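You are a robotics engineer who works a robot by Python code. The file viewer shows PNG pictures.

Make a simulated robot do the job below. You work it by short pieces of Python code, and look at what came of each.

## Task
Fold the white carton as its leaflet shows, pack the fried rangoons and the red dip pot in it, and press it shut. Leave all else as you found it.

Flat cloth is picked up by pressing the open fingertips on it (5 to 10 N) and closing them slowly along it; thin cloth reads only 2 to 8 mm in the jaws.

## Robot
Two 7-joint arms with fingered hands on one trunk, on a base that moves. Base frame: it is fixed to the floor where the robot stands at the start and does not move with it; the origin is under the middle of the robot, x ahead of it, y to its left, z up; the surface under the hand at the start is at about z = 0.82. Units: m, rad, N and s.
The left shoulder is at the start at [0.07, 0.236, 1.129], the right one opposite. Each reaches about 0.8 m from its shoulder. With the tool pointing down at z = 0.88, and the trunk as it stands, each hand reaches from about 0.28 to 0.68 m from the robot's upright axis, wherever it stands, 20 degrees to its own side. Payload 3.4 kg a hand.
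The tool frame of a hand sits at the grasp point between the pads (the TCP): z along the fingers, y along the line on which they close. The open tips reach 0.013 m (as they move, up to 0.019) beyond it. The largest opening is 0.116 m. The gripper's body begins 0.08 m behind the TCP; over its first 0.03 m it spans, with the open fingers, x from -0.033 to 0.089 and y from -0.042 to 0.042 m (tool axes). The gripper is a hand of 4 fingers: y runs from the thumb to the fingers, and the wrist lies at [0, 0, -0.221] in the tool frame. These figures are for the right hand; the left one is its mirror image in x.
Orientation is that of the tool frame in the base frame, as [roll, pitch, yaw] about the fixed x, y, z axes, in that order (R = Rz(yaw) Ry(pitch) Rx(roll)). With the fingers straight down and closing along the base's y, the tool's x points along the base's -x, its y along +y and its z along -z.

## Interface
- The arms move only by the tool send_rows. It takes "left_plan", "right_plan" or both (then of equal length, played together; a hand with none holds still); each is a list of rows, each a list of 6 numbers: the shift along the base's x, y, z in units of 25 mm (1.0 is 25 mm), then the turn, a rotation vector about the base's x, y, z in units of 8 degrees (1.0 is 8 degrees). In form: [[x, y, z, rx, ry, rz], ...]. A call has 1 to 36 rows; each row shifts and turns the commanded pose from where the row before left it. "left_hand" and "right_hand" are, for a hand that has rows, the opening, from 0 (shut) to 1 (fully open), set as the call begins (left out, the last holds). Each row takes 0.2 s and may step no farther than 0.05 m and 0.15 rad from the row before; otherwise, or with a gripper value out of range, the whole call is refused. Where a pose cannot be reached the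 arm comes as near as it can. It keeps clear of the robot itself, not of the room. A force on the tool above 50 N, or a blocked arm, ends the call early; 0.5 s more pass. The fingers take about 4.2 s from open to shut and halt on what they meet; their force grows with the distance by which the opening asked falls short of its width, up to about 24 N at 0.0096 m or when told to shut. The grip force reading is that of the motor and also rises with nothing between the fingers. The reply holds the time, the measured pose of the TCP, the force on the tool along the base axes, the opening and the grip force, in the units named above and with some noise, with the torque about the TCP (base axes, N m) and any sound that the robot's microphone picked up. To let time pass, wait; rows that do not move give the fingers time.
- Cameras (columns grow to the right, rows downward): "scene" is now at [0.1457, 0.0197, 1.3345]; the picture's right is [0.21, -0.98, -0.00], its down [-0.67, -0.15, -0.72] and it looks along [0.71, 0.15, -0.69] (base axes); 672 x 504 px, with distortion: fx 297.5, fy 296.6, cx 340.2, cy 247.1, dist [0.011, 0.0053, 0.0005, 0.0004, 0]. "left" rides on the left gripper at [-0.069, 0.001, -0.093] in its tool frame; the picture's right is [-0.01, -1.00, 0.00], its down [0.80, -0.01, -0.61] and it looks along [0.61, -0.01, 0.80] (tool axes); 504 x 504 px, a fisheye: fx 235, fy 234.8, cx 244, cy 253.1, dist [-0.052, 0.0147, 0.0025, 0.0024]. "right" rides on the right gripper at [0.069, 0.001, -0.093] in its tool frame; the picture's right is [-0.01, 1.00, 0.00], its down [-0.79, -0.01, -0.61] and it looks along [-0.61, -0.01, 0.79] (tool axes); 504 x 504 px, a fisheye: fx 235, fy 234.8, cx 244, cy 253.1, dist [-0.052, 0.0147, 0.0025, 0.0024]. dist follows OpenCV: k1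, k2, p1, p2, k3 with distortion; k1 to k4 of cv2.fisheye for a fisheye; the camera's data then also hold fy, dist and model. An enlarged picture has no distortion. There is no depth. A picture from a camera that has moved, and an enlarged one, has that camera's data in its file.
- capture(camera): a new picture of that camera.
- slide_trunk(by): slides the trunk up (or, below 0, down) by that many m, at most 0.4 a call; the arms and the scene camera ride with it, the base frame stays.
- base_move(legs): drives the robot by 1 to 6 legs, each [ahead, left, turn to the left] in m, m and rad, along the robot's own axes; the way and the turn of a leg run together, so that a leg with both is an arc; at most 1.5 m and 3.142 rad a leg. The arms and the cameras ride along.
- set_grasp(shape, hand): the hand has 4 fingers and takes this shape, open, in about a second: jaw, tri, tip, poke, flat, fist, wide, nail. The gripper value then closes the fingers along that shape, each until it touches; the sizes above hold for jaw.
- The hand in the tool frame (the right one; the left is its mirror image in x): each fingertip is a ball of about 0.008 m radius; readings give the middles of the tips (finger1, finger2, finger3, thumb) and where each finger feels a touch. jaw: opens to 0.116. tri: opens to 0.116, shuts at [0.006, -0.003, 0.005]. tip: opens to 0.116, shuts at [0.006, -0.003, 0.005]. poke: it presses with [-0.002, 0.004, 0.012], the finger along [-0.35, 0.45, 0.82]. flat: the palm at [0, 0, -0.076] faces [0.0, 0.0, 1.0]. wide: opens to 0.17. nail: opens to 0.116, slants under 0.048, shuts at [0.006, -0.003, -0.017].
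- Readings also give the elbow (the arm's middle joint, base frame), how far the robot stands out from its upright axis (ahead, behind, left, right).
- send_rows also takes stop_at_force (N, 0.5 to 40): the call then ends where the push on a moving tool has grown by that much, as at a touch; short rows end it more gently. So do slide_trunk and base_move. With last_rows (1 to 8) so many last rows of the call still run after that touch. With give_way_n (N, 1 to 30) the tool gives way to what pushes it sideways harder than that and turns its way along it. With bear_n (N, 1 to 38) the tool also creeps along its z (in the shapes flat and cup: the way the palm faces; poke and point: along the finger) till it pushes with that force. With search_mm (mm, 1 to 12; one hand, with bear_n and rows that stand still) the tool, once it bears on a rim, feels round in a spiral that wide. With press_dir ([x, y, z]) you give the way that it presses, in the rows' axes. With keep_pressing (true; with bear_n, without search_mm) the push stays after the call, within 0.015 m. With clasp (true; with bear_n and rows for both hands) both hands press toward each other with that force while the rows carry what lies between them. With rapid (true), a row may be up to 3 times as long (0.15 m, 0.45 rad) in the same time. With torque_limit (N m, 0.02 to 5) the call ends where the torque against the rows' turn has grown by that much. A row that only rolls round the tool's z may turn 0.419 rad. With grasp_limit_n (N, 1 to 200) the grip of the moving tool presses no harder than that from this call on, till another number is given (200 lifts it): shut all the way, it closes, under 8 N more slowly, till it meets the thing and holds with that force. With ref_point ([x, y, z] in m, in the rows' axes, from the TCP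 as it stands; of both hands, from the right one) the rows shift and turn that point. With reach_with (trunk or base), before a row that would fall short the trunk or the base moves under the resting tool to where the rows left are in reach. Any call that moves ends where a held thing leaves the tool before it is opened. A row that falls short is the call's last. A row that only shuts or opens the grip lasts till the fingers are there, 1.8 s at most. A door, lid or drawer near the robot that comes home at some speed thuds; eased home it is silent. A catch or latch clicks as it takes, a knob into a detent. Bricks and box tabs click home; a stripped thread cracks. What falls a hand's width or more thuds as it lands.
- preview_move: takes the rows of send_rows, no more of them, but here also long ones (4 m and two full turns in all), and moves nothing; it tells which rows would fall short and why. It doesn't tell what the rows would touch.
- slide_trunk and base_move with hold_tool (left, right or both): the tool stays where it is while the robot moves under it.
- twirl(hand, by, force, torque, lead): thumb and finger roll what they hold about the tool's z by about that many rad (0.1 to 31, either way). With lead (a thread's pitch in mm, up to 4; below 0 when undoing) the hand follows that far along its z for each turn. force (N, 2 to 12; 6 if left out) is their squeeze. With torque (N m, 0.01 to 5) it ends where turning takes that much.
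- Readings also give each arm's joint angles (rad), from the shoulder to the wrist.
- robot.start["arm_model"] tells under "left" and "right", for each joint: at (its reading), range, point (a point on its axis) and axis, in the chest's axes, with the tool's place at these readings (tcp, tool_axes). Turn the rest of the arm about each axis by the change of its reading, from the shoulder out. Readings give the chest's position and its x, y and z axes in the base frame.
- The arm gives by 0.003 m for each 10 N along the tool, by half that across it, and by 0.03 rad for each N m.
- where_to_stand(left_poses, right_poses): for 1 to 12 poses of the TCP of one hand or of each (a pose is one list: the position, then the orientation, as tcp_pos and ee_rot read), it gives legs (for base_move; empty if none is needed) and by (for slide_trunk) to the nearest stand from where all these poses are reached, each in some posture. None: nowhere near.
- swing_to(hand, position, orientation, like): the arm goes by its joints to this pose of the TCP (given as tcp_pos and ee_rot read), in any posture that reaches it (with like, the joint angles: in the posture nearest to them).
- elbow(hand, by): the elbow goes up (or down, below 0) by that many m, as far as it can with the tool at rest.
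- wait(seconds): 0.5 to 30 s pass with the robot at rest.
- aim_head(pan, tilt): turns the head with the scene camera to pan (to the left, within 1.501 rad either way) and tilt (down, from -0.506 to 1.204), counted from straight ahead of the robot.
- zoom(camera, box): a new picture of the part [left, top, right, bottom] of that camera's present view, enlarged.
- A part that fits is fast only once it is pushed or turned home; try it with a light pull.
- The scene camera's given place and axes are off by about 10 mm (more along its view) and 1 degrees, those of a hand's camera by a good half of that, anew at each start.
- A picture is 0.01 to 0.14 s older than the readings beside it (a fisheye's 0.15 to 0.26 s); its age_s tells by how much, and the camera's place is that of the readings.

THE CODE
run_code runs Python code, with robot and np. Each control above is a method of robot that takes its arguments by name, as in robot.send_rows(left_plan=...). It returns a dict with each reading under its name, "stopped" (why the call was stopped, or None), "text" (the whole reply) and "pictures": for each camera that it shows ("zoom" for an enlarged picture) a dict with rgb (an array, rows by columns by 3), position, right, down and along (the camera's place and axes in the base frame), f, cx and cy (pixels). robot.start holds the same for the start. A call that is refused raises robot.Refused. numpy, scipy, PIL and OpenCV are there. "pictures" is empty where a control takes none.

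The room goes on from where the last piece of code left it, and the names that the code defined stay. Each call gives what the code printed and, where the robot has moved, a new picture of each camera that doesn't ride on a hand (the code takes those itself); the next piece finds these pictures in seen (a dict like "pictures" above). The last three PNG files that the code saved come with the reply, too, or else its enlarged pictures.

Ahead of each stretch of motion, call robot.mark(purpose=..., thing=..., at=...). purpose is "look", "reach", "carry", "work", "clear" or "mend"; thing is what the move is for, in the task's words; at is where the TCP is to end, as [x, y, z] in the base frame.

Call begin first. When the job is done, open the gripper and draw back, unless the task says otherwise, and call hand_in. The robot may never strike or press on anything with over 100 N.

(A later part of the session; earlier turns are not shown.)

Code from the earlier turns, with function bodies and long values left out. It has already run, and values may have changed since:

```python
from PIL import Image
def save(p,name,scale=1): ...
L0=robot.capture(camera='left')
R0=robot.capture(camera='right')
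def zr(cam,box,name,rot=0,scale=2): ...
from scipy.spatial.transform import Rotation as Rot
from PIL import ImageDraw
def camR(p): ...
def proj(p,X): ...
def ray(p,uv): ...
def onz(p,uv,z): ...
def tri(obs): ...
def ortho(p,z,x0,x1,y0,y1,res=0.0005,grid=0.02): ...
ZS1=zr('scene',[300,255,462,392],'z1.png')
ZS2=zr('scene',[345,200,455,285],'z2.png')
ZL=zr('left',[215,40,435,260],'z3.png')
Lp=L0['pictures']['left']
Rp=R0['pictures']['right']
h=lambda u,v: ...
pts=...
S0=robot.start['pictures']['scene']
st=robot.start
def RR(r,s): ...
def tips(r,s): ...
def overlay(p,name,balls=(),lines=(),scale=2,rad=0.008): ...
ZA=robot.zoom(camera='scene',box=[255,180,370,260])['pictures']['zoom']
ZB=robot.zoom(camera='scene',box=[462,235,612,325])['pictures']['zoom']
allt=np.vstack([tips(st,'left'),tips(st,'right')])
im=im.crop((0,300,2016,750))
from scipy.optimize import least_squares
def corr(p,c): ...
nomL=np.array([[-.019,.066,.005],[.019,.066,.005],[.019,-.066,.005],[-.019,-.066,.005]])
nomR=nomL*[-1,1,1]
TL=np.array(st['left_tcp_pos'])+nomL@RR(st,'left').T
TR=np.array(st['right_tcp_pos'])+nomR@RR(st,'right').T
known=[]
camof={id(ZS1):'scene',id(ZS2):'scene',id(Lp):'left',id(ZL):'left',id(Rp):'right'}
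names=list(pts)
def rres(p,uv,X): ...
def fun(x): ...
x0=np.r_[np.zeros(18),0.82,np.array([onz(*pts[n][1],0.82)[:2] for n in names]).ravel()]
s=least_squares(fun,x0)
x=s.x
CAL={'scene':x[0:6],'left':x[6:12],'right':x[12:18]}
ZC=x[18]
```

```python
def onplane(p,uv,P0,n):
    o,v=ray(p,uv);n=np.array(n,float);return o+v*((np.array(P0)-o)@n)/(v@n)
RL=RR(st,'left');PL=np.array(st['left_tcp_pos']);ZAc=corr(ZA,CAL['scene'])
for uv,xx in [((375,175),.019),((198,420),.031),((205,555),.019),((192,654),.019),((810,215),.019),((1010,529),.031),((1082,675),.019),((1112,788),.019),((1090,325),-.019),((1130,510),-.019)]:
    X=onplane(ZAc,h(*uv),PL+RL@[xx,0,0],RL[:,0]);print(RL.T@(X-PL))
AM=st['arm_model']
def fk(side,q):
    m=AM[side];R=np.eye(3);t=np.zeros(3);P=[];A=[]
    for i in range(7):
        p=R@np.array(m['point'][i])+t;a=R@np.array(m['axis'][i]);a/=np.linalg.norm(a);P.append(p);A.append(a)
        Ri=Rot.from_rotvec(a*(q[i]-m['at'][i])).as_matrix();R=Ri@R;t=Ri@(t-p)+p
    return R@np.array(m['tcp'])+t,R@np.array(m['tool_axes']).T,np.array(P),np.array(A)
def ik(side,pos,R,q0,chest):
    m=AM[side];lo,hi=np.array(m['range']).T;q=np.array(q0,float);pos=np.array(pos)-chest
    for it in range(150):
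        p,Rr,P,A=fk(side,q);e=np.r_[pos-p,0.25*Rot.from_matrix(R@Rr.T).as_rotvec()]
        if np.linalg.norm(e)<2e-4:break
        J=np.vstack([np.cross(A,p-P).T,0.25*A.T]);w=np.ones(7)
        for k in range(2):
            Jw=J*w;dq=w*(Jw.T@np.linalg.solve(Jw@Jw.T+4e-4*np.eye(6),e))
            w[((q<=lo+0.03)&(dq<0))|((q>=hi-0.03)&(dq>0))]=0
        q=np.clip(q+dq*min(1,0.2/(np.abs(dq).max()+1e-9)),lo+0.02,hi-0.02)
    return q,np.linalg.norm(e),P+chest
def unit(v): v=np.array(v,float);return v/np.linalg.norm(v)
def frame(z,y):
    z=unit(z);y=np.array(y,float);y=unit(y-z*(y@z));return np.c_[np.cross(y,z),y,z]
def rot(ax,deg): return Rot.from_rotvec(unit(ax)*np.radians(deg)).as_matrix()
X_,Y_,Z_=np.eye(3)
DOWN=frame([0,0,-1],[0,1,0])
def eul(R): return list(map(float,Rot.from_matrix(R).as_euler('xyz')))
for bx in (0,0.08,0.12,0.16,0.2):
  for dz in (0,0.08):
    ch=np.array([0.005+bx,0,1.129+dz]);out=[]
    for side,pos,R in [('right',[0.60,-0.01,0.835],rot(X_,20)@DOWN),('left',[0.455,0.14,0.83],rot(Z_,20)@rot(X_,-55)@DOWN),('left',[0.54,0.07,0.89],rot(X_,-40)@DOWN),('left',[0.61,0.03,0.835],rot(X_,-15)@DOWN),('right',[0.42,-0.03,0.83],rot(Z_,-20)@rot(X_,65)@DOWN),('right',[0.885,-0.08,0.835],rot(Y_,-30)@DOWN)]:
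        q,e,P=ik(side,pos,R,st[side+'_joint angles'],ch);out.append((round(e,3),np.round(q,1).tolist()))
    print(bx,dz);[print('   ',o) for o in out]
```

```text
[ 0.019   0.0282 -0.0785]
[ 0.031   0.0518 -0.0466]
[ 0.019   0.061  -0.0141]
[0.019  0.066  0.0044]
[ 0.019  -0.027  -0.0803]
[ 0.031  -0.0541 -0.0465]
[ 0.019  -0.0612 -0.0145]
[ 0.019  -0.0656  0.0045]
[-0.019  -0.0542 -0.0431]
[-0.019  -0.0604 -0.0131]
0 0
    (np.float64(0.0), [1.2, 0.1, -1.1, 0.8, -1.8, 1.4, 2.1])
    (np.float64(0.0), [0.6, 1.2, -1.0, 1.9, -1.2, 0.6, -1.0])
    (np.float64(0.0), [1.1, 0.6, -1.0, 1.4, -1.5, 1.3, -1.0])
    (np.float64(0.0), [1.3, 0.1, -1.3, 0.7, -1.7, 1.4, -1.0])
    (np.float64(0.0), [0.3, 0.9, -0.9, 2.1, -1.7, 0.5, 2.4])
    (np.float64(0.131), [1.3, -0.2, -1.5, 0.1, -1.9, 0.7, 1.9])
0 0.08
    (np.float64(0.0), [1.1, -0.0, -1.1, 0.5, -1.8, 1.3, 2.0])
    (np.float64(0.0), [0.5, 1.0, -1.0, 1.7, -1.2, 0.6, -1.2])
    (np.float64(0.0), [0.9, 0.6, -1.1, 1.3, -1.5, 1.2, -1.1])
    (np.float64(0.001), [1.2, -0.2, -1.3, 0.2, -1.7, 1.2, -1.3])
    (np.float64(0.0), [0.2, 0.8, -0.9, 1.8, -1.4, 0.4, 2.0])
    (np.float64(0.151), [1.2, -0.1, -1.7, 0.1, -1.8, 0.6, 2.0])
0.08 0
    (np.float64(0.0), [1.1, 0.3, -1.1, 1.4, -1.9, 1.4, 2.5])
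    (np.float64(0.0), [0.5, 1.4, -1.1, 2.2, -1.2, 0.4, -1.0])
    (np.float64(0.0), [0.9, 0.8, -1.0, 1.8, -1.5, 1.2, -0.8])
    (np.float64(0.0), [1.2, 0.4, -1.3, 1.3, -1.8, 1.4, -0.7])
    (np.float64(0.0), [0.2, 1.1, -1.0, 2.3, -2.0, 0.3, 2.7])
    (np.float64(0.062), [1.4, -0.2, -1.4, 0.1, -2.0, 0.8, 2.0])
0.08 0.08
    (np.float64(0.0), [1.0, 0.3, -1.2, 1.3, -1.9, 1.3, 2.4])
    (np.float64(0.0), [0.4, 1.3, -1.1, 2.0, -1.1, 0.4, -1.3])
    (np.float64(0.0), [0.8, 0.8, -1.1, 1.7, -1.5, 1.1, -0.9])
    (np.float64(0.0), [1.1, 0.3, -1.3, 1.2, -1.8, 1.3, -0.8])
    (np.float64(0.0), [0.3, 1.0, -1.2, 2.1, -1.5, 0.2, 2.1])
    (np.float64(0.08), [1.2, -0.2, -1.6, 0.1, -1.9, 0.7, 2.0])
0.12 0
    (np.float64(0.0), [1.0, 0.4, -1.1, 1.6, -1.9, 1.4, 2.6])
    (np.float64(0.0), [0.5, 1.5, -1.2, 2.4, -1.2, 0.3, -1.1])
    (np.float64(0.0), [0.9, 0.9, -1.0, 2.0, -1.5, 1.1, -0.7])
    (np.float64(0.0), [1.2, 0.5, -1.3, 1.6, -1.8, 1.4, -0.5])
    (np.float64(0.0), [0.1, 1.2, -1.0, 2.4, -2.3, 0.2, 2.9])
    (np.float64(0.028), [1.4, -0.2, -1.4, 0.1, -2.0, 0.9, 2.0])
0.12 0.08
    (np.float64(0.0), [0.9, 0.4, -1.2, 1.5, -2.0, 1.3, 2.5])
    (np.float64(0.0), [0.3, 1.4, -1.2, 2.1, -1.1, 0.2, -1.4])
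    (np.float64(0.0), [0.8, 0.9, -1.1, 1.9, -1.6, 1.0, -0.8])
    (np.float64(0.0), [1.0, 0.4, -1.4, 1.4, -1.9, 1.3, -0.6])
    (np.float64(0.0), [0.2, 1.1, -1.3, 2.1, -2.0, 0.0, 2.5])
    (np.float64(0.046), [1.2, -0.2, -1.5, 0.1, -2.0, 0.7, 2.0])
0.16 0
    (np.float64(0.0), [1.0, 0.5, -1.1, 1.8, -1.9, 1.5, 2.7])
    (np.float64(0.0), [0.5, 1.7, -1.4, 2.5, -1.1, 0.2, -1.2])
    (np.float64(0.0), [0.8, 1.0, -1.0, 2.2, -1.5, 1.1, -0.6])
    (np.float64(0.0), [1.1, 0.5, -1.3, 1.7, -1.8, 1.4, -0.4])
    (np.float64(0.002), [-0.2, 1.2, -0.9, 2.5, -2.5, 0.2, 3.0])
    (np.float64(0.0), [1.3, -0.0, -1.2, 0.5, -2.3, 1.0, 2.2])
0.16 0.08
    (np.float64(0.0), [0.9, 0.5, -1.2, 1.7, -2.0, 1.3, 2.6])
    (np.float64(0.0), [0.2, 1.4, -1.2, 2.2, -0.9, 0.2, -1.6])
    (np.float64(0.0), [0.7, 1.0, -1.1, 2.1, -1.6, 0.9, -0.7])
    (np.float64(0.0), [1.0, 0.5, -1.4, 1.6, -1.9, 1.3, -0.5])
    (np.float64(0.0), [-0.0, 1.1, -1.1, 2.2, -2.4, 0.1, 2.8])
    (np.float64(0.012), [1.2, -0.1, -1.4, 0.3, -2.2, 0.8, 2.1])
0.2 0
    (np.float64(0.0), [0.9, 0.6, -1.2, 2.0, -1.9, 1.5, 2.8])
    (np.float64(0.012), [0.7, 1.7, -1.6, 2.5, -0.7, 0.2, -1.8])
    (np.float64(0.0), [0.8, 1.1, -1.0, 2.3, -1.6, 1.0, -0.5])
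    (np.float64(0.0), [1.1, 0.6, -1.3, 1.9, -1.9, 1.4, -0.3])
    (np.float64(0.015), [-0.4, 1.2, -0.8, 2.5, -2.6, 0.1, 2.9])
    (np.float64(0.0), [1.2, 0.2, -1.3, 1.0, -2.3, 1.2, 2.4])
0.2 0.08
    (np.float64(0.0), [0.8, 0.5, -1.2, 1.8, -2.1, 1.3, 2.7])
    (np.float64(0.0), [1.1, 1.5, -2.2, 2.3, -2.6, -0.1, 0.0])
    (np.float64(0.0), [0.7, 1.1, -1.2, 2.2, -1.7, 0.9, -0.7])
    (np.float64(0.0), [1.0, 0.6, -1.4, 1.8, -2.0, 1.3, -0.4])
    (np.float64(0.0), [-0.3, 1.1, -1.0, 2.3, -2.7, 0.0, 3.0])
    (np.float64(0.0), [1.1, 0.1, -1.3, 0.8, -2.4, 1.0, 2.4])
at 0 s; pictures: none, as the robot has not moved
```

```python
from scipy.spatial.transform import Slerp
from scipy.interpolate import PchipInterpolator
S0c=corr(S0,CAL['scene'])
print('table corner',onz(S0c,(126,278),0.82),'floor/wall',onz(S0c,(165,470),0.0),onz(S0c,(212,402),0.0),'leaflet',onz(S0c,(208,204),.82),onz(S0c,(335,222),.82))
ZT=0.820
CO=np.array([0.5143,0.0248,ZT+0.001]);CYAW=-1.54;CR=rot(Z_,CYAW)
def W(u,v,w): return CO+CR@np.array([u,v,w])
def Cc(X): return (np.array(X)-CO)@CR
def panels(a):
    g=lambda k:a.get(k,0);P={}
    def T(pts,*chain):
        pts=np.array([[p[0],p[1],0] for p in pts],float)
        for o,ax,ang in chain: o=np.array(o,float);pts=(pts-o)@rot(ax,ang).T+o
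        return pts@CR.T+CO
    P['base']=T([(0,-.083),(0,.083),(.1175,.083),(.1175,-.083)])
    for s,n in((1,'L'),(-1,'R')):
        hw=((0,s*.083,0),s*X_,g('w'+n));he=((.002,0,0),Y_,g('e'+n))
        P['w'+n]=T([(.002,s*.083),(.002,s*.1455),(.1165,s*.1455),(.1165,s*.083)],hw)
        P['t'+n]=T([(.021,s*.1455),(.021,s*.150),(.025,s*.1538),(.042,s*.1538),(.046,s*.1455)],hw)
        P['e'+n]=T([(.002,s*.0855),(.002,s*.1455),(-.037,s*.1455),(-.0567,s*.136),(-.0567,s*.0855)],he,hw)
    hf=((0,0,0),Y_,g('f'));h1=((-.064,0,0),Y_,g('r')/2);h2=((-.069,0,0),Y_,g('r')/2)
    P['f']=T([(0,-.084),(0,.084),(-.064,.084),(-.064,-.084)],hf)
    P['r']=T([(-.069,-.081),(-.069,.081),(-.130,.078),(-.130,-.078)],h2,h1,hf)
    hb=((.1175,0,0),-Y_,g('b'));hl=((.1815,0,0),-Y_,g('l'));hk=((.294,0,0),-Y_,g('k'))
    P['b']=T([(.1175,-.083),(.1175,.083),(.1815,.083),(.1815,-.083)],hb)
    P['l']=T([(.1815,-.091),(.1815,.091),(.294,.091),(.294,-.091)],hl,hb)
    P['k']=T([(.294,-.0755),(.294,.0755),(.355,.0635),(.355,-.0635)],hk,hl,hb)
    return P
def outl(a): return [np.vstack([p,p[:1]]) for p in panels(a).values()]
def handballs(side,w):
    B=[];yt=0.008+w/2
    b=np.array([.027,-.08]);t=np.array([yt,.005]);d=t-b;D=np.linalg.norm(d);l1,l2=.043,.052
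    al=np.arccos(np.clip((l1*l1+D*D-l2*l2)/(2*l1*D),-1,1));an=np.arctan2(d[0],d[1])+al;k=b+l1*np.array([np.sin(an),np.cos(an)])
    for sx in(-1,1):
        for sy in(-1,1):
            for s in np.linspace(0,1,8): q=t+(k-t)*s;B.append([sx*.019,sy*q[0],q[1],.008+.0035*s+(0.003 if s==1 else 0)])
            for s in np.linspace(0.25,1,4): q=k+(b-k)*s;B.append([sx*.019,sy*q[0],q[1],.013])
    for z in(-.092,-.11):
        for sx in(-1,0,1):
            for sy in(-1,0,1):B.append([sx*.018,sy*.027,z,.017])
    for z in(-.135,-.16,-.19):B.append([0,0,z,.036])
    B.append([0,0,-.221,.052]);m=1 if side=='right' else -1
    B+=[[m*.075,0,-.1,.021],[.05,0,-.11,.013],[m*.05,0,-.11,.013]]
    return np.array(B)
def hb(side,pos,R,w):
    B=handballs(side,w).copy();B[:,:3]=B[:,:3]@R.T+pos;return B
def dpoly(Q,poly):
    n=unit(np.cross(poly[1]-poly[0],poly[2]-poly[0]));dd=(Q-poly[0])@n;ins=np.ones(len(Q),bool);de=np.full(len(Q),9.)
    for i in range(len(poly)):
        a,b=poly[i],poly[(i+1)%len(poly)];e=b-a;ins&=(np.cross(e,Q-a)@n>=0)
        t=np.clip((Q-a)@e/(e@e),0,1);de=np.minimum(de,np.linalg.norm(Q-a-np.outer(t,e),axis=1))
    return np.where(ins,np.abs(dd),de)
XE=0.485
def clear(side,pos,R,w,a,other=None,thr=0.012):
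    B=hb(side,pos,R,w);o={}
    for k,p in panels(a).items(): o[k]=(dpoly(B[:,:3],p)-B[:,3]-.001).min()
    dx=np.maximum(XE-B[:,0],0);dz=np.maximum(np.maximum(B[:,2]-ZT,ZT-0.03-B[:,2]),0);o['table']=(np.hypot(dx,dz)-B[:,3]).min()
    r={k:round(float(v)*1000) for k,v in o.items() if v<thr}
    if other is not None: r['hand']=round(1000*float((np.linalg.norm(B[:,None,:3]-other[None,:,:3],axis=2)-B[:,None,3]-other[None,:,3]).min()))
    return r
cmd={s:(np.array(st[s+'_tcp_pos']),DOWN.copy()) for s in('left','right')};last=st
def spline(way,n,ease=True,wts=None):
    P=np.array([w[0] for w in way]);Rs=Rot.from_matrix([w[1] for w in way])
    d=np.array([max(np.linalg.norm(P[i+1]-P[i]),0.2*(Rs[i+1]*Rs[i].inv()).magnitude(),1e-4) for i in range(len(P)-1)]) if wts is None else np.array(wts,float)
    s=np.r_[0,np.cumsum(d)]/d.sum();s[-1]=1;t=np.arange(1,n+1)/n
    if ease: t=0.5*t+0.5*(3*t**2-2*t**3)
    t=np.clip(t,0,1)
    return list(zip(PchipInterpolator(s,P)(t),Slerp(s,Rs)(t).as_matrix()))
def torows(side,path):
    p,R=cmd[side];rows=[]
    for q,Q in path:
        rows.append([float(v) for v in np.r_[(q-p)/0.025,Rot.from_matrix(Q@R.T).as_rotvec()/np.radians(8)]]);p,R=q,Q
    return rows
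def plans(left,right):
    kw={};n=max(len(left or []),len(right or []))
    for s,pa in(('left',left),('right',right)):
        if pa: kw[s+'_plan']=torows(s,list(pa)+[pa[-1]]*(n-len(pa)))
    return kw
def show(r):
    print('t',r['clock'],'stopped:',r['stopped'])
    for s in('left','right'):
        e=Rot.from_matrix(RR(r,s)@cmd[s][1].T).as_rotvec()
        print(' ',s,r[s+'_tcp_pos'],'err mm',np.round(1000*(np.array(r[s+'_tcp_pos'])-cmd[s][0]),1),'deg',np.round(np.degrees(e),1),'F',r[s+'_force'],'T',r[s+'_wrist_torque'],'w',r[s+'_gripper_width'],'g',r[s+'_grip_force'],'q',np.round(r[s+'_joint angles'],2))
    for k in r:
        if k not in st: print('  ',k,':',r[k])
def go(left=None,right=None,lw=None,rw=None,**kw):
    global last
    k=plans(left,right)
    if lw is not None:k['left_hand']=float(min(1,lw/0.116))
    if rw is not None:k['right_hand']=float(min(1,rw/0.116))
    r=robot.send_rows(**k,**kw);last=r
    for s,pa in(('left',left),('right',right)):
        if pa: cmd[s]=(np.array(pa[-1][0]),np.array(pa[-1][1])) if not (r['stopped'] or 'bear_n' in kw or 'give_way_n' in kw) else (np.array(r[s+'_tcp_pos']),RR(r,s) if r['stopped'] else np.array(pa[-1][1]))
    show(r);return r
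def prev(left=None,right=None): print(robot.preview_move(**plans(left,right))['text'])
def about(pose,o,ax,deg): Q=rot(ax,deg);return (Q@(pose[0]-o)+o,Q@pose[1])
def at(pt_tool,X,R): return (np.array(X)-R@np.array(pt_tool),R)
def iks(side,path,q=None,every=1):
    q=last[side+'_joint angles'] if q is None else q
    for i,(p,R) in enumerate(path):
        q,e,P=ik(side,p,R,q,np.array(last['chest position']))
        if i%every==0 or i==len(path)-1 or e>0.002: print(i,round(e,4),np.round(q,2),'elbow',np.round(P[3],2))
    return q
def mark(p,t,X): robot.mark(purpose=p,thing=t,at=[float(v) for v in X])
RH=CR@rot(X_,18)@DOWN; holdR=at([0,-.008,.005],W(0.075,-0.04,0.009+0.006),RH)
RPL=CR@rot(Z_,45)@rot(X_,-90)@DOWN; pinL=at([-.019,0,.005],W(-0.0445,0.128,0.0005),RPL)
preL=(pinL[0]-0.045*RPL[:,2],RPL)
pathL=spline([cmd['left'],(np.array([0.43,0.215,0.89]),CR@rot(Z_,35)@rot(X_,-70)@DOWN),preL],22)
pathR=spline([cmd['right'],(holdR[0]+[-0.01,-0.015,0.05],RH),holdR],22)
for i,(p,R) in enumerate(pathL): print(i,clear('left',p,R,max(0.03,0.116-0.0055*i),{},hb('right',*pathR[i],max(0,0.116-0.0055*i)),thr=0.02))
oR=hb('right',*holdR,0)
print('pin',clear('left',*pinL,0.03,{},oR),clear('left',*pinL,0.002,{},oR))
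foldL=[about(pinL,W(0,.083,0),CR@X_,t) for t in np.arange(5,136,5)]
for t,ps in zip(np.arange(5,136,5),foldL):
    if t%15==0:print(t,clear('left',*ps,0.002,{'wL':t},oR))
q=iks('left',pathL+[pinL]+foldL,every=5);iks('right',pathR,every=7)
prev(pathL,pathR);prev(pathL[3::3]+[pinL]+foldL[2::3])
```

```text
table corner [0.4952 0.6046 0.82  ] floor/wall [0.2695 0.7026 0.    ] [0.5138 0.6594 0.    ] leaflet [0.8074 0.5822 0.82  ] [0.803  0.1838 0.82  ]
0 {'hand': 184}
1 {'hand': 187}
2 {'hand': 189}
3 {'hand': 190}
4 {'hand': 191}
5 {'hand': 191}
6 {'hand': 192}
7 {'hand': 194}
8 {'hand': 196}
9 {'hand': 198}
10 {'hand': 200}
11 {'hand': 203}
12 {'hand': 206}
13 {'hand': 209}
14 {'hand': 212}
15 {'hand': 215}
16 {'hand': 215}
17 {'hand': 211}
18 {'hand': 207}
19 {'hand': 203}
20 {'hand': 199}
21 {'hand': 197}
pin {'table': 4, 'hand': 153} {'eL': 0, 'f': 11, 'table': 4, 'hand': 157}
15 {'eL': 0, 'f': 11, 'table': 5, 'hand': 152}
30 {'eL': 0, 'f': 11, 'table': 12, 'hand': 145}
45 {'eL': 0, 'f': 11, 'hand': 136}
60 {'eL': 0, 'f': 12, 'r': 12, 'hand': 127}
75 {'eL': 0, 'f': 12, 'r': 11, 'hand': 119}
90 {'eL': 0, 'f': 11, 'r': 9, 'hand': 104}
105 {'eL': 0, 'f': 8, 'r': 6, 'hand': 95}
120 {'eL': 0, 'f': 4, 'r': 2, 'hand': 64}
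135 {'eL': 0, 'f': 1, 'r': -8, 'hand': 45}
0 0.0 [ 1.53  0.6  -1.15  1.52 -1.61  1.93 -0.64] elbow [0.31 0.37 1.13]
5 0.0 [ 1.29  1.   -0.98  1.88 -1.48  1.61 -0.57] elbow [0.24 0.45 1.1 ]
10 0.0001 [ 0.86  1.51 -0.93  2.14 -1.19  0.86 -0.77] elbow [0.11 0.51 1.12]
15 0.0001 [ 0.75  1.62 -1.35  2.13  0.04  0.39 -2.08] elbow [0.08 0.51 1.12]
20 0.0001 [-0.09  1.26 -0.77  1.95  0.65  0.57 -2.98] elbow [0.08 0.49 1.03]
25 0.0 [-0.09  1.1  -0.63  2.03  0.42  0.16 -2.98] elbow [0.08 0.47 0.99]
30 0.0 [ 0.12  1.19 -0.73  2.27  0.27 -0.38 -2.98] elbow [0.11 0.48 1.01]
35 0.0 [ 0.93  1.13 -1.46  2.38  0.26 -0.94 -2.98] elbow [0.19 0.47 1.05]
40 0.0 [ 1.42  0.77 -1.88  2.32  0.41 -1.42 -2.98] elbow [0.28 0.41 1.09]
45 0.0 [ 1.63  0.33 -2.08  2.12  0.67 -1.7  -2.98] elbow [0.34 0.3  1.13]
49 0.0 [ 1.78 -0.08 -2.3   1.9   0.99 -1.72 -2.98] elbow [0.34 0.19 1.17]
0 0.0001 [ 1.38  0.65 -1.04  1.65 -1.69  1.99  2.51] elbow [ 0.3  -0.38  1.1 ]
7 0.0 [ 1.36  0.43 -1.07  1.39 -1.76  1.83  2.47] elbow [ 0.33 -0.33  1.09]
14 0.0 [ 1.28  0.25 -1.09  1.12 -1.8   1.59  2.37] elbow [ 0.33 -0.28  1.06]
21 0.0 [ 1.22  0.14 -1.13  0.91 -1.84  1.44  2.26] elbow [ 0.33 -0.25  1.05]
every row is in reach
left fingertips at the last pose, as now bent (base frame): [[0.44, 0.186, 0.757], [0.413, 0.16, 0.757], [0.413, 0.16, 0.889], [0.44, 0.186, 0.889]]
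right fingertips at the last pose, as now bent (base frame): [[0.57, 0.053, 0.858], [0.608, 0.052, 0.858], [0.605, -0.073, 0.818], [0.567, -0.072, 0.818]]
every row is in reach
left fingertips at the last pose, as now bent (base frame): [[0.471, 0.123, 0.901], [0.444, 0.143, 0.882], [0.442, 0.05, 0.788], [0.468, 0.03, 0.807]]
at 0 s; pictures: scene
```

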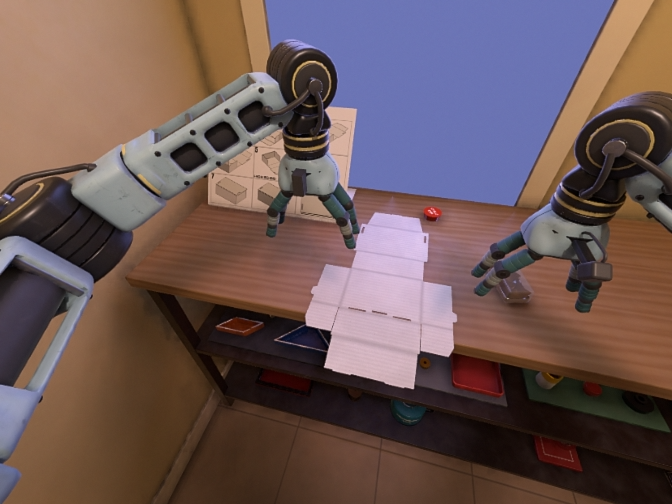

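```python
DF=rot(Z_,180)@DOWN
RPL=CR@rot(Z_,25)@rot(X_,-90)@DF; pinL=at([.019,0,.005],W(-0.0445,0.129,0.0005),RPL)
preL=(pinL[0]-0.045*RPL[:,2],RPL)
way=[]
for s_,p_ in zip([0,.25,.5,.75,1],[cmd['left'][0],[0.495,0.175,0.985],[0.465,0.195,0.93],[0.438,0.20,0.87],preL[0]]):
    way.append((np.array(p_),rot(Z_,(25+CYAW)*s_)@rot(X_,-90*s_)@rot(Z_,180*s_)@DOWN))
pathL=spline(way,32,wts=[1,1,1,1])
pathR=spline([cmd['right'],(holdR[0]+[-0.01,-0.015,0.05],RH),holdR],32)
print(np.abs(np.linalg.norm(np.array(torows('left',pathL))[:,3:],axis=1)).max()*np.radians(8))
for i,(p,R) in enumerate(pathL): 
    if i%4==3: print(i,clear('left',p,R,max(0.03,0.116-0.0055*i),{},hb('right',*pathR[i],max(0,0.116-0.0055*i)),thr=0.02))
print('pin',clear('left',*pinL,0.03,{},oR),clear('left',*pinL,0.002,{},oR))
foldL=[about(pinL,W(0,.083,0),CR@X_,t) for t in np.arange(5,136,5)]
for t,ps in zip(np.arange(5,136,5),foldL):
    if t%15==0:print(t,clear('left',*ps,0.002,{'wL':t},oR))
q=iks('left',pathL+[pinL]+foldL,every=4)
prev(pathL,pathR);prev(pathL[3::4]+[pinL]+foldL[2::3])
```

```text
0.1487512751123369
3 {'hand': 182}
7 {'hand': 181}
11 {'hand': 188}
15 {'hand': 200}
19 {'hand': 205}
23 {'hand': 206}
27 {'table': 17, 'hand': 202}
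31 {'hand': 199}
pin {'table': 4, 'hand': 156} {'eL': 0, 'table': 4, 'hand': 160}
15 {'eL': 0, 'table': 5, 'hand': 153}
30 {'eL': 0, 'hand': 145}
45 {'eL': 0, 'hand': 137}
60 {'eL': 0, 'hand': 127}
75 {'eL': 0, 'hand': 114}
90 {'eL': 0, 'hand': 95}
105 {'eL': 0, 'hand': 82}
120 {'eL': 0, 'hand': 61}
135 {'eL': 0, 'f': 12, 'r': 5, 'hand': 38}
0 0.0 [ 1.54  0.56 -1.17  1.47 -1.61  1.94 -0.61] elbow [0.32 0.36 1.13]
4 0.0 [ 1.45  0.68 -1.1   1.54 -1.54  1.85 -0.31] elbow [0.3  0.39 1.12]
8 0.0 [ 1.29  0.87 -1.01  1.7  -1.46  1.64  0.08] elbow [0.26 0.43 1.09]
12 0.0 [ 1.08  1.08 -0.95  1.8  -1.3   1.39  0.42] elbow [0.21 0.47 1.07]
16 0.0 [ 0.83  1.29 -0.93  1.9  -1.07  1.03  0.67] elbow [0.15 0.49 1.08]
20 0.0001 [ 0.59  1.4  -0.96  1.9  -0.65  0.78  0.67] elbow [0.12 0.5  1.08]
24 0.0 [ 0.43  1.33 -0.98  1.78 -0.26  0.78  0.63] elbow [0.12 0.5  1.06]
28 0.0 [ 0.33  1.23 -0.99  1.65 -0.02  0.87  0.69] elbow [0.12 0.49 1.03]
32 0.0001 [ 0.34  1.07 -1.02  1.61  0.04  0.8   0.77] elbow [0.14 0.46 0.99]
36 0.0 [ 0.58  1.26 -1.18  1.89 -0.28  0.45  1.06] elbow [0.14 0.49 1.05]
40 0.0001 [ 1.24  1.31 -1.73  2.11 -1.38  0.31  2.18] elbow [0.16 0.49 1.09]
44 0.0 [ 1.41  1.19 -1.74  2.23 -2.03  0.71  2.85] elbow [0.2  0.48 1.1 ]
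48 0.0001 [ 1.39  0.93 -1.63  2.22 -2.17  1.21  2.98] elbow [0.25 0.44 1.1 ]
52 0.0 [ 1.34  0.61 -1.58  2.1  -2.25  1.66  2.98] elbow [0.31 0.37 1.08]
56 0.0 [ 1.38  0.3  -1.7   1.87 -2.27  1.93  2.96] elbow [0.34 0.29 1.08]
59 0.0 [ 1.49  0.06 -1.92  1.66 -2.13  1.98  2.98] elbow [0.34 0.23 1.1 ]
every row is in reach
left fingertips at the last pose, as now bent (base frame): [[0.419, 0.181, 0.889], [0.454, 0.196, 0.889], [0.454, 0.196, 0.757], [0.419, 0.181, 0.757]]
right fingertips at the last pose, as now bent (base frame): [[0.57, 0.053, 0.858], [0.608, 0.052, 0.858], [0.604, -0.074, 0.818], [0.566, -0.073, 0.818]]
every row is in reach
left fingertips at the last pose, as now bent (base frame): [[0.434, 0.042, 0.796], [0.468, 0.029, 0.808], [0.471, 0.123, 0.901], [0.437, 0.135, 0.89]]
at 0 s; pictures: scene
```

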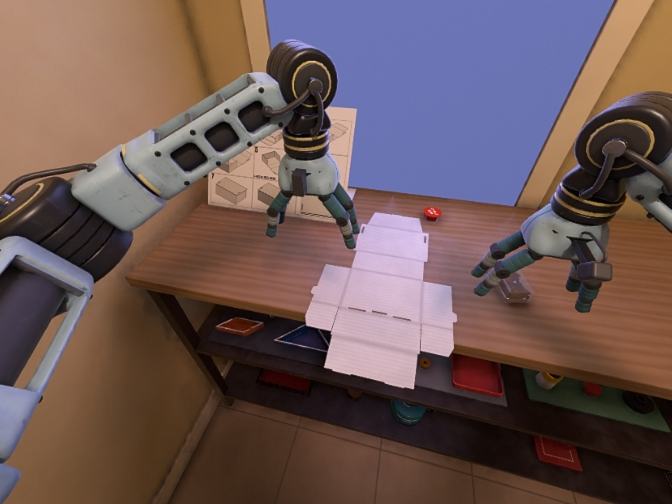

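```python
RPL=CR@rot(Z_,25)@rot(X_,-90)@DOWN; pinL=at([-.019,0,.005],W(-0.0445,0.127,0.0005),RPL)
FL=lambda t: about(pinL,W(0,.083,0),CR@X_,t)
p15=FL(16);preL=(p15[0]+CR@np.array([-0.016,0.034,0.0]),p15[1])
Rm=Slerp([0,1],Rot.from_matrix([DOWN,p15[1]]))(0.65).as_matrix()
pathL=spline([cmd['left'],(np.array([0.445,0.20,0.90]),Rm),preL],22)
pathR=spline([cmd['right'],(holdR[0]+[-0.01,-0.015,0.05],RH),holdR],22)
for i,(p,R) in enumerate(pathL): 
    if i%3==0: print(i,clear('left',p,R,max(0.04,0.116-0.0055*i),{},hb('right',*pathR[i],max(0,0.116-0.0055*i)),thr=0.02),clear('right',*pathR[i],max(0,0.116-0.0055*i),{}))
print('pin',clear('left',*p15,0.04,{},oR),clear('left',*p15,0.002,{'wL':16},oR))
foldL=[FL(t) for t in np.arange(20,136,5)]
q=iks('left',pathL+[p15]+foldL,every=4)
prev(pathL,pathR);prev(pathL[3::3]+[p15]+foldL[2::3])
```

```text
0 {'hand': 182} {}
3 {'hand': 182} {}
6 {'hand': 181} {}
9 {'hand': 182} {}
12 {'hand': 187} {}
15 {'hand': 188} {}
18 {'table': 19, 'hand': 183} {}
21 {'table': 19, 'hand': 179} {'base': 6, 'table': 8}
pin {'eL': 5, 'table': 4, 'hand': 143} {'eL': 0, 'table': 5, 'hand': 151}
0 0.0 [ 1.53  0.59 -1.16  1.52 -1.61  1.93 -0.65] elbow [0.31 0.37 1.13]
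4 0.0 [ 1.36  0.85 -1.06  1.78 -1.55  1.72 -0.62] elbow [0.27 0.43 1.1 ]
8 0.0 [ 1.08  1.17 -0.97  2.   -1.44  1.33 -0.71] elbow [0.19 0.48 1.08]
12 0.0001 [ 0.79  1.42 -0.97  2.07 -1.18  0.84 -1.03] elbow [0.13 0.5  1.09]
16 0.0002 [ 0.54  1.44 -1.    1.99 -0.65  0.57 -1.64] elbow [0.11 0.5  1.09]
20 0.0 [ 0.32  1.33 -0.93  1.87 -0.23  0.58 -2.14] elbow [0.11 0.5  1.05]
24 0.0001 [ 0.58  1.28 -1.15  1.95 -0.56  0.38 -1.83] elbow [0.14 0.49 1.05]
28 0.0001 [ 1.12  1.3  -1.56  2.15 -1.69  0.43 -0.67] elbow [0.16 0.49 1.09]
32 0.0 [ 1.24  1.13 -1.54  2.24 -2.1   0.89 -0.27] elbow [0.21 0.47 1.08]
36 0.0 [ 1.35  0.85 -1.59  2.2  -2.2   1.34 -0.16] elbow [0.27 0.42 1.09]
40 0.0 [ 1.43  0.53 -1.68  2.05 -2.22  1.69 -0.12] elbow [0.32 0.35 1.09]
44 0.0 [ 1.44  0.22 -1.8   1.81 -2.21  1.93 -0.15] elbow [0.34 0.27 1.09]
46 0.0 [ 1.49  0.06 -1.92  1.66 -2.14  1.98 -0.16] elbow [0.34 0.23 1.1 ]
every row is in reach
left fingertips at the last pose, as now bent (base frame): [[0.457, 0.204, 0.772], [0.422, 0.189, 0.767], [0.421, 0.153, 0.894], [0.456, 0.167, 0.898]]
right fingertips at the last pose, as now bent (base frame): [[0.57, 0.053, 0.858], [0.608, 0.052, 0.858], [0.605, -0.073, 0.818], [0.567, -0.072, 0.818]]
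every row is in reach
left fingertips at the last pose, as now bent (base frame): [[0.471, 0.124, 0.9], [0.436, 0.136, 0.888], [0.434, 0.043, 0.795], [0.468, 0.031, 0.806]]
at 0 s; pictures: scene
```

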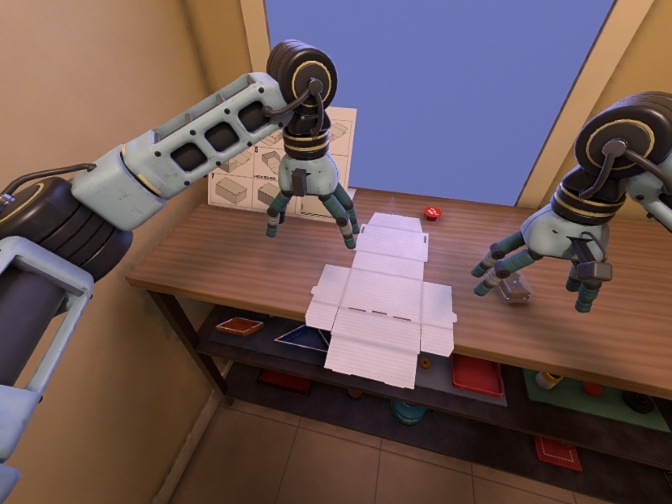

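```python
mark('reach','white carton',preL[0])
r=go(pathL,pathR,lw=0.044,rw=0.0)
print(r['text'])
def Z(box,cam='scene'): return corr(robot.zoom(camera=cam,box=[int(b) for b in box])['pictures']['zoom'],CAL[cam])
def C(cam): return corr(robot.capture(camera=cam)['pictures'][cam],CAL[cam])
def Zat(X,half=60):
    u=proj(C('scene'),X)[0];return Z([max(0,u[0]-half),max(0,u[1]-half*.75),min(671,u[0]+half),min(503,u[1]+half*.75)])
def alltips(): return np.vstack([tips(last,'left'),tips(last,'right')])
save(Z([200,90,370,225]),'z1.png',2)
overlay(Zat(W(0,0.06,0.03),100),'z2.png',alltips(),outl({}))
overlay(C('left'),'z3.png',alltips(),outl({}))
```

```text
t 5.9 stopped: None
  left [0.4354, 0.1818, 0.8339] err mm [-3.3 -0.9  1.3] deg [-0.   0.   0.2] F [-0.6, 0.1, 0.3] T [-0.02, -0.01, 0.0] w 0.0435 g 0.1 q [ 0.38  1.33 -1.03  1.87 -0.1   0.58 -2.27]
  right [0.5883, -0.0114, 0.8417] err mm [-0.1 -0.3 -1.5] deg [ 0. -0. -0.] F [-0.2, -0.4, 0.4] T [0.02, 0.03, 0.0] w 0.0 g 3.4 q [ 1.29  0.18 -1.29  0.94 -1.69  1.37  2.29]
   left joints allow a turn about the tool's z of : [1.396, -5.585]
   right joints allow a turn about the tool's z of : [0.698, -5.236]
clock: 5.9
left_tcp_pos: [0.4354, 0.1818, 0.8339]
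left_ee_rot: [-1.825, 0.116, -2.744]
left_force: [-0.6, 0.1, 0.3]
left_wrist_torque: [-0.02, -0.01, 0.0]
left_gripper_width: 0.0435
left_grip_force: 0.1
left_shape: jaw
left_fingertips: [[-0.0192, 0.0301, 0.0051], [0.0186, 0.0292, 0.005], [0.0192, -0.0301, 0.0043], [-0.0201, -0.0303, 0.0053]]
left_joint angles: [0.375, 1.332, -1.028, 1.868, -0.096, 0.581, -2.269]
left_elbow: [0.1139, 0.4959, 1.0502]
right_tcp_pos: [0.5883, -0.0114, 0.8417]
right_ee_rot: [2.827, 0.0, 3.114]
right_force: [-0.2, -0.4, 0.4]
right_wrist_torque: [0.02, 0.03, 0.0]
right_gripper_width: 0.0
right_grip_force: 3.4
right_shape: jaw
right_fingertips: [[0.0193, 0.0086, 0.0056], [-0.0188, 0.0073, 0.0051], [-0.019, -0.007, 0.0039], [0.0191, -0.0053, 0.0037]]
right_joint angles: [1.293, 0.185, -1.293, 0.937, -1.689, 1.372, 2.288]
right_elbow: [0.335, -0.2603, 1.058]
left joints allow a turn about the tool's z of: [1.396, -5.585]
right joints allow a turn about the tool's z of: [0.698, -5.236]
trunk travel left (down, up): [-0.635, 0.305]
robot x, y, heading: [-0.001, 0.0033, -0.005]
stands out: [0.636, 0.263, 0.564, 0.332]
chest position: [0.0043, 0.0014, 1.1288]
chest axes: [[1.0, 0.0, -0.0027], [0.0, 1.0, -0.0011], [0.0027, 0.0011, 1.0]]
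head pan, tilt: [0.215, 0.759]
at 6 s; pictures: scene, z1.png, z2.png, z3.png
```

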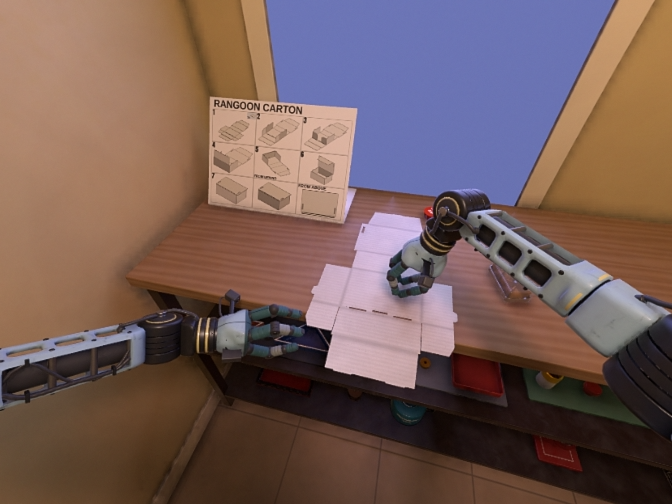

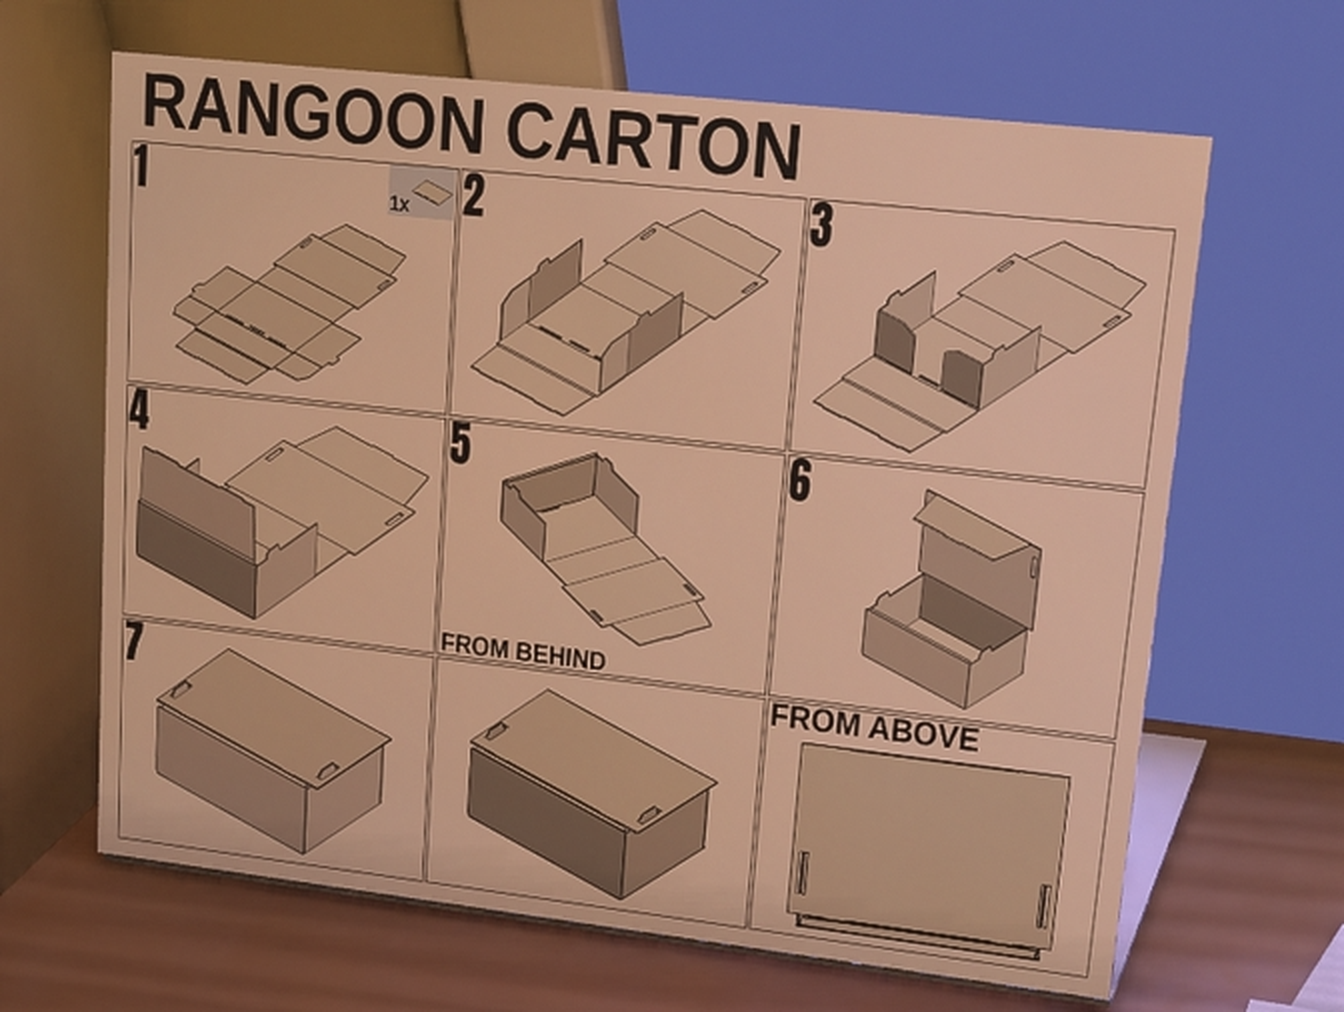

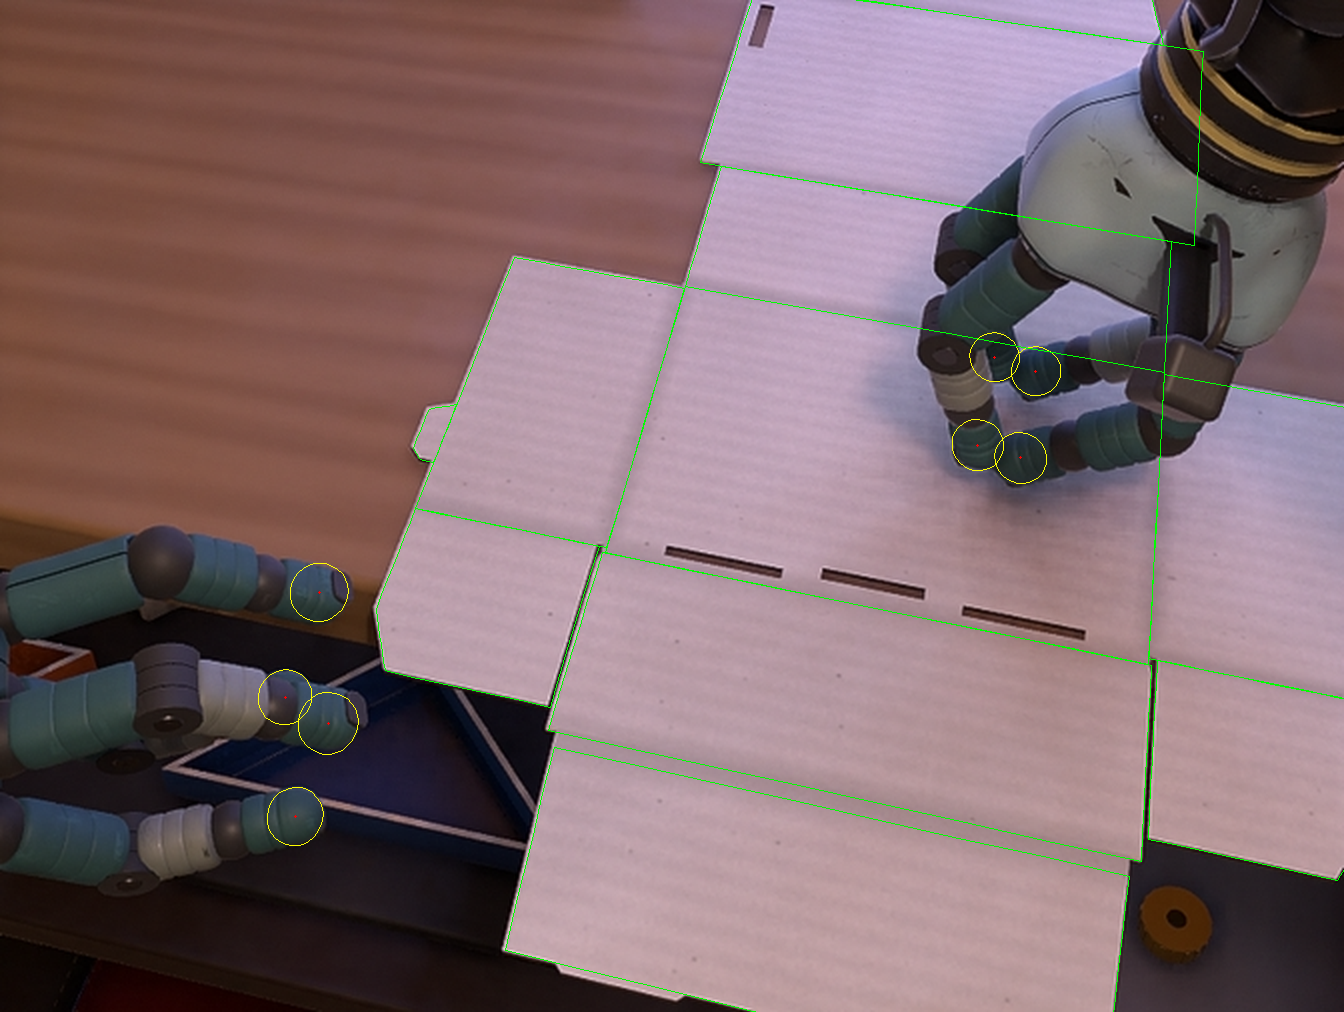

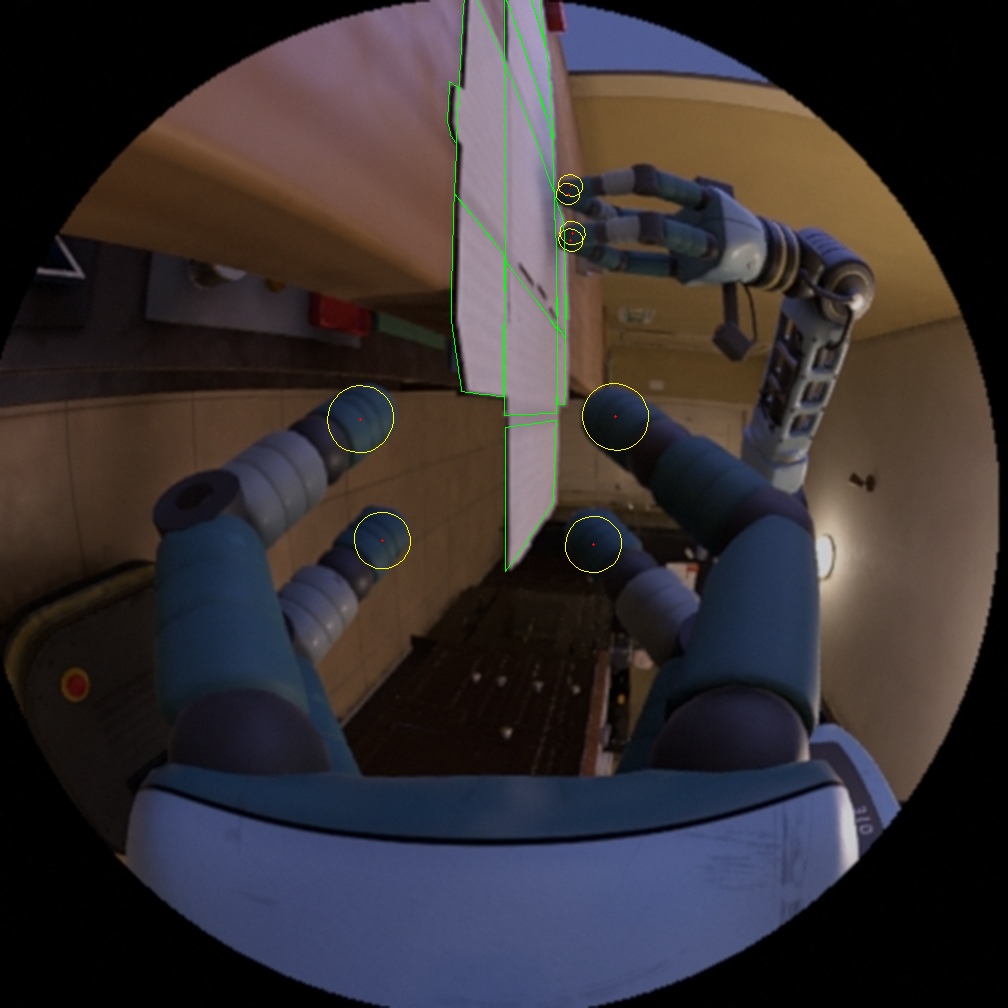

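```python
save(Z([245,140,357,222]),'z1.png',2)
def sync(*sides):
    for s in sides: cmd[s]=(np.array(last[s+'_tcp_pos']),cmd[s][1])
def show(r):
    print('t',r['clock'],'stopped:',r['stopped'])
    for s in('left','right'):
        e=Rot.from_matrix(RR(r,s)@cmd[s][1].T).as_rotvec()
        print(' ',s,r[s+'_tcp_pos'],'err mm',np.round(1000*(np.array(r[s+'_tcp_pos'])-cmd[s][0]),1),'deg',np.round(np.degrees(e),1),'F',r[s+'_force'],'T',r[s+'_wrist_torque'],'w',r[s+'_gripper_width'],'g',r[s+'_grip_force'],'q',np.round(r[s+'_joint angles'],2))
    for k in r:
        if k not in st and 'joints allow' not in k: print('  ',k,':',r[k])
sync('left','right')
mark('work','white carton (hold the base down)',holdR[0]-[0,0,.006])
r=go(right=[cmd['right']]*4,bear_n=9,press_dir=[0,0,-1],keep_pressing=True)
print(tips(r,'right'))
```

```text
t 7.3 stopped: None
  left [0.435, 0.182, 0.8344] err mm [-0.4  0.2  0.5] deg [ 0.  -0.1  0.2] F [-0.7, -0.6, 0.4] T [0.01, 0.01, 0.01] w 0.0435 g 0.0 q [ 0.38  1.33 -1.03  1.87 -0.1   0.58 -2.27]
  right [0.5876, -0.0127, 0.8338] err mm [0. 0. 0.] deg [-0.  -0.2 -0.2] F [-0.8, -3.5, 8.5] T [-0.03, -0.03, -0.04] w 0.0 g 24.0 q [ 1.28  0.18 -1.3   0.92 -1.7   1.36  2.28]
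   left_mean force : [-0.21, -0.05, 0.05]
   right_mean force : [0.04, -1.19, 3.61]
   right_still pressing with : 9
[[ 0.5688 -0.0039  0.8319]
 [ 0.6071 -0.0068  0.8329]
 [ 0.6063 -0.0161  0.8306]
 [ 0.5686 -0.0133  0.8311]]
at 7 s; pictures: scene, z1.png
```

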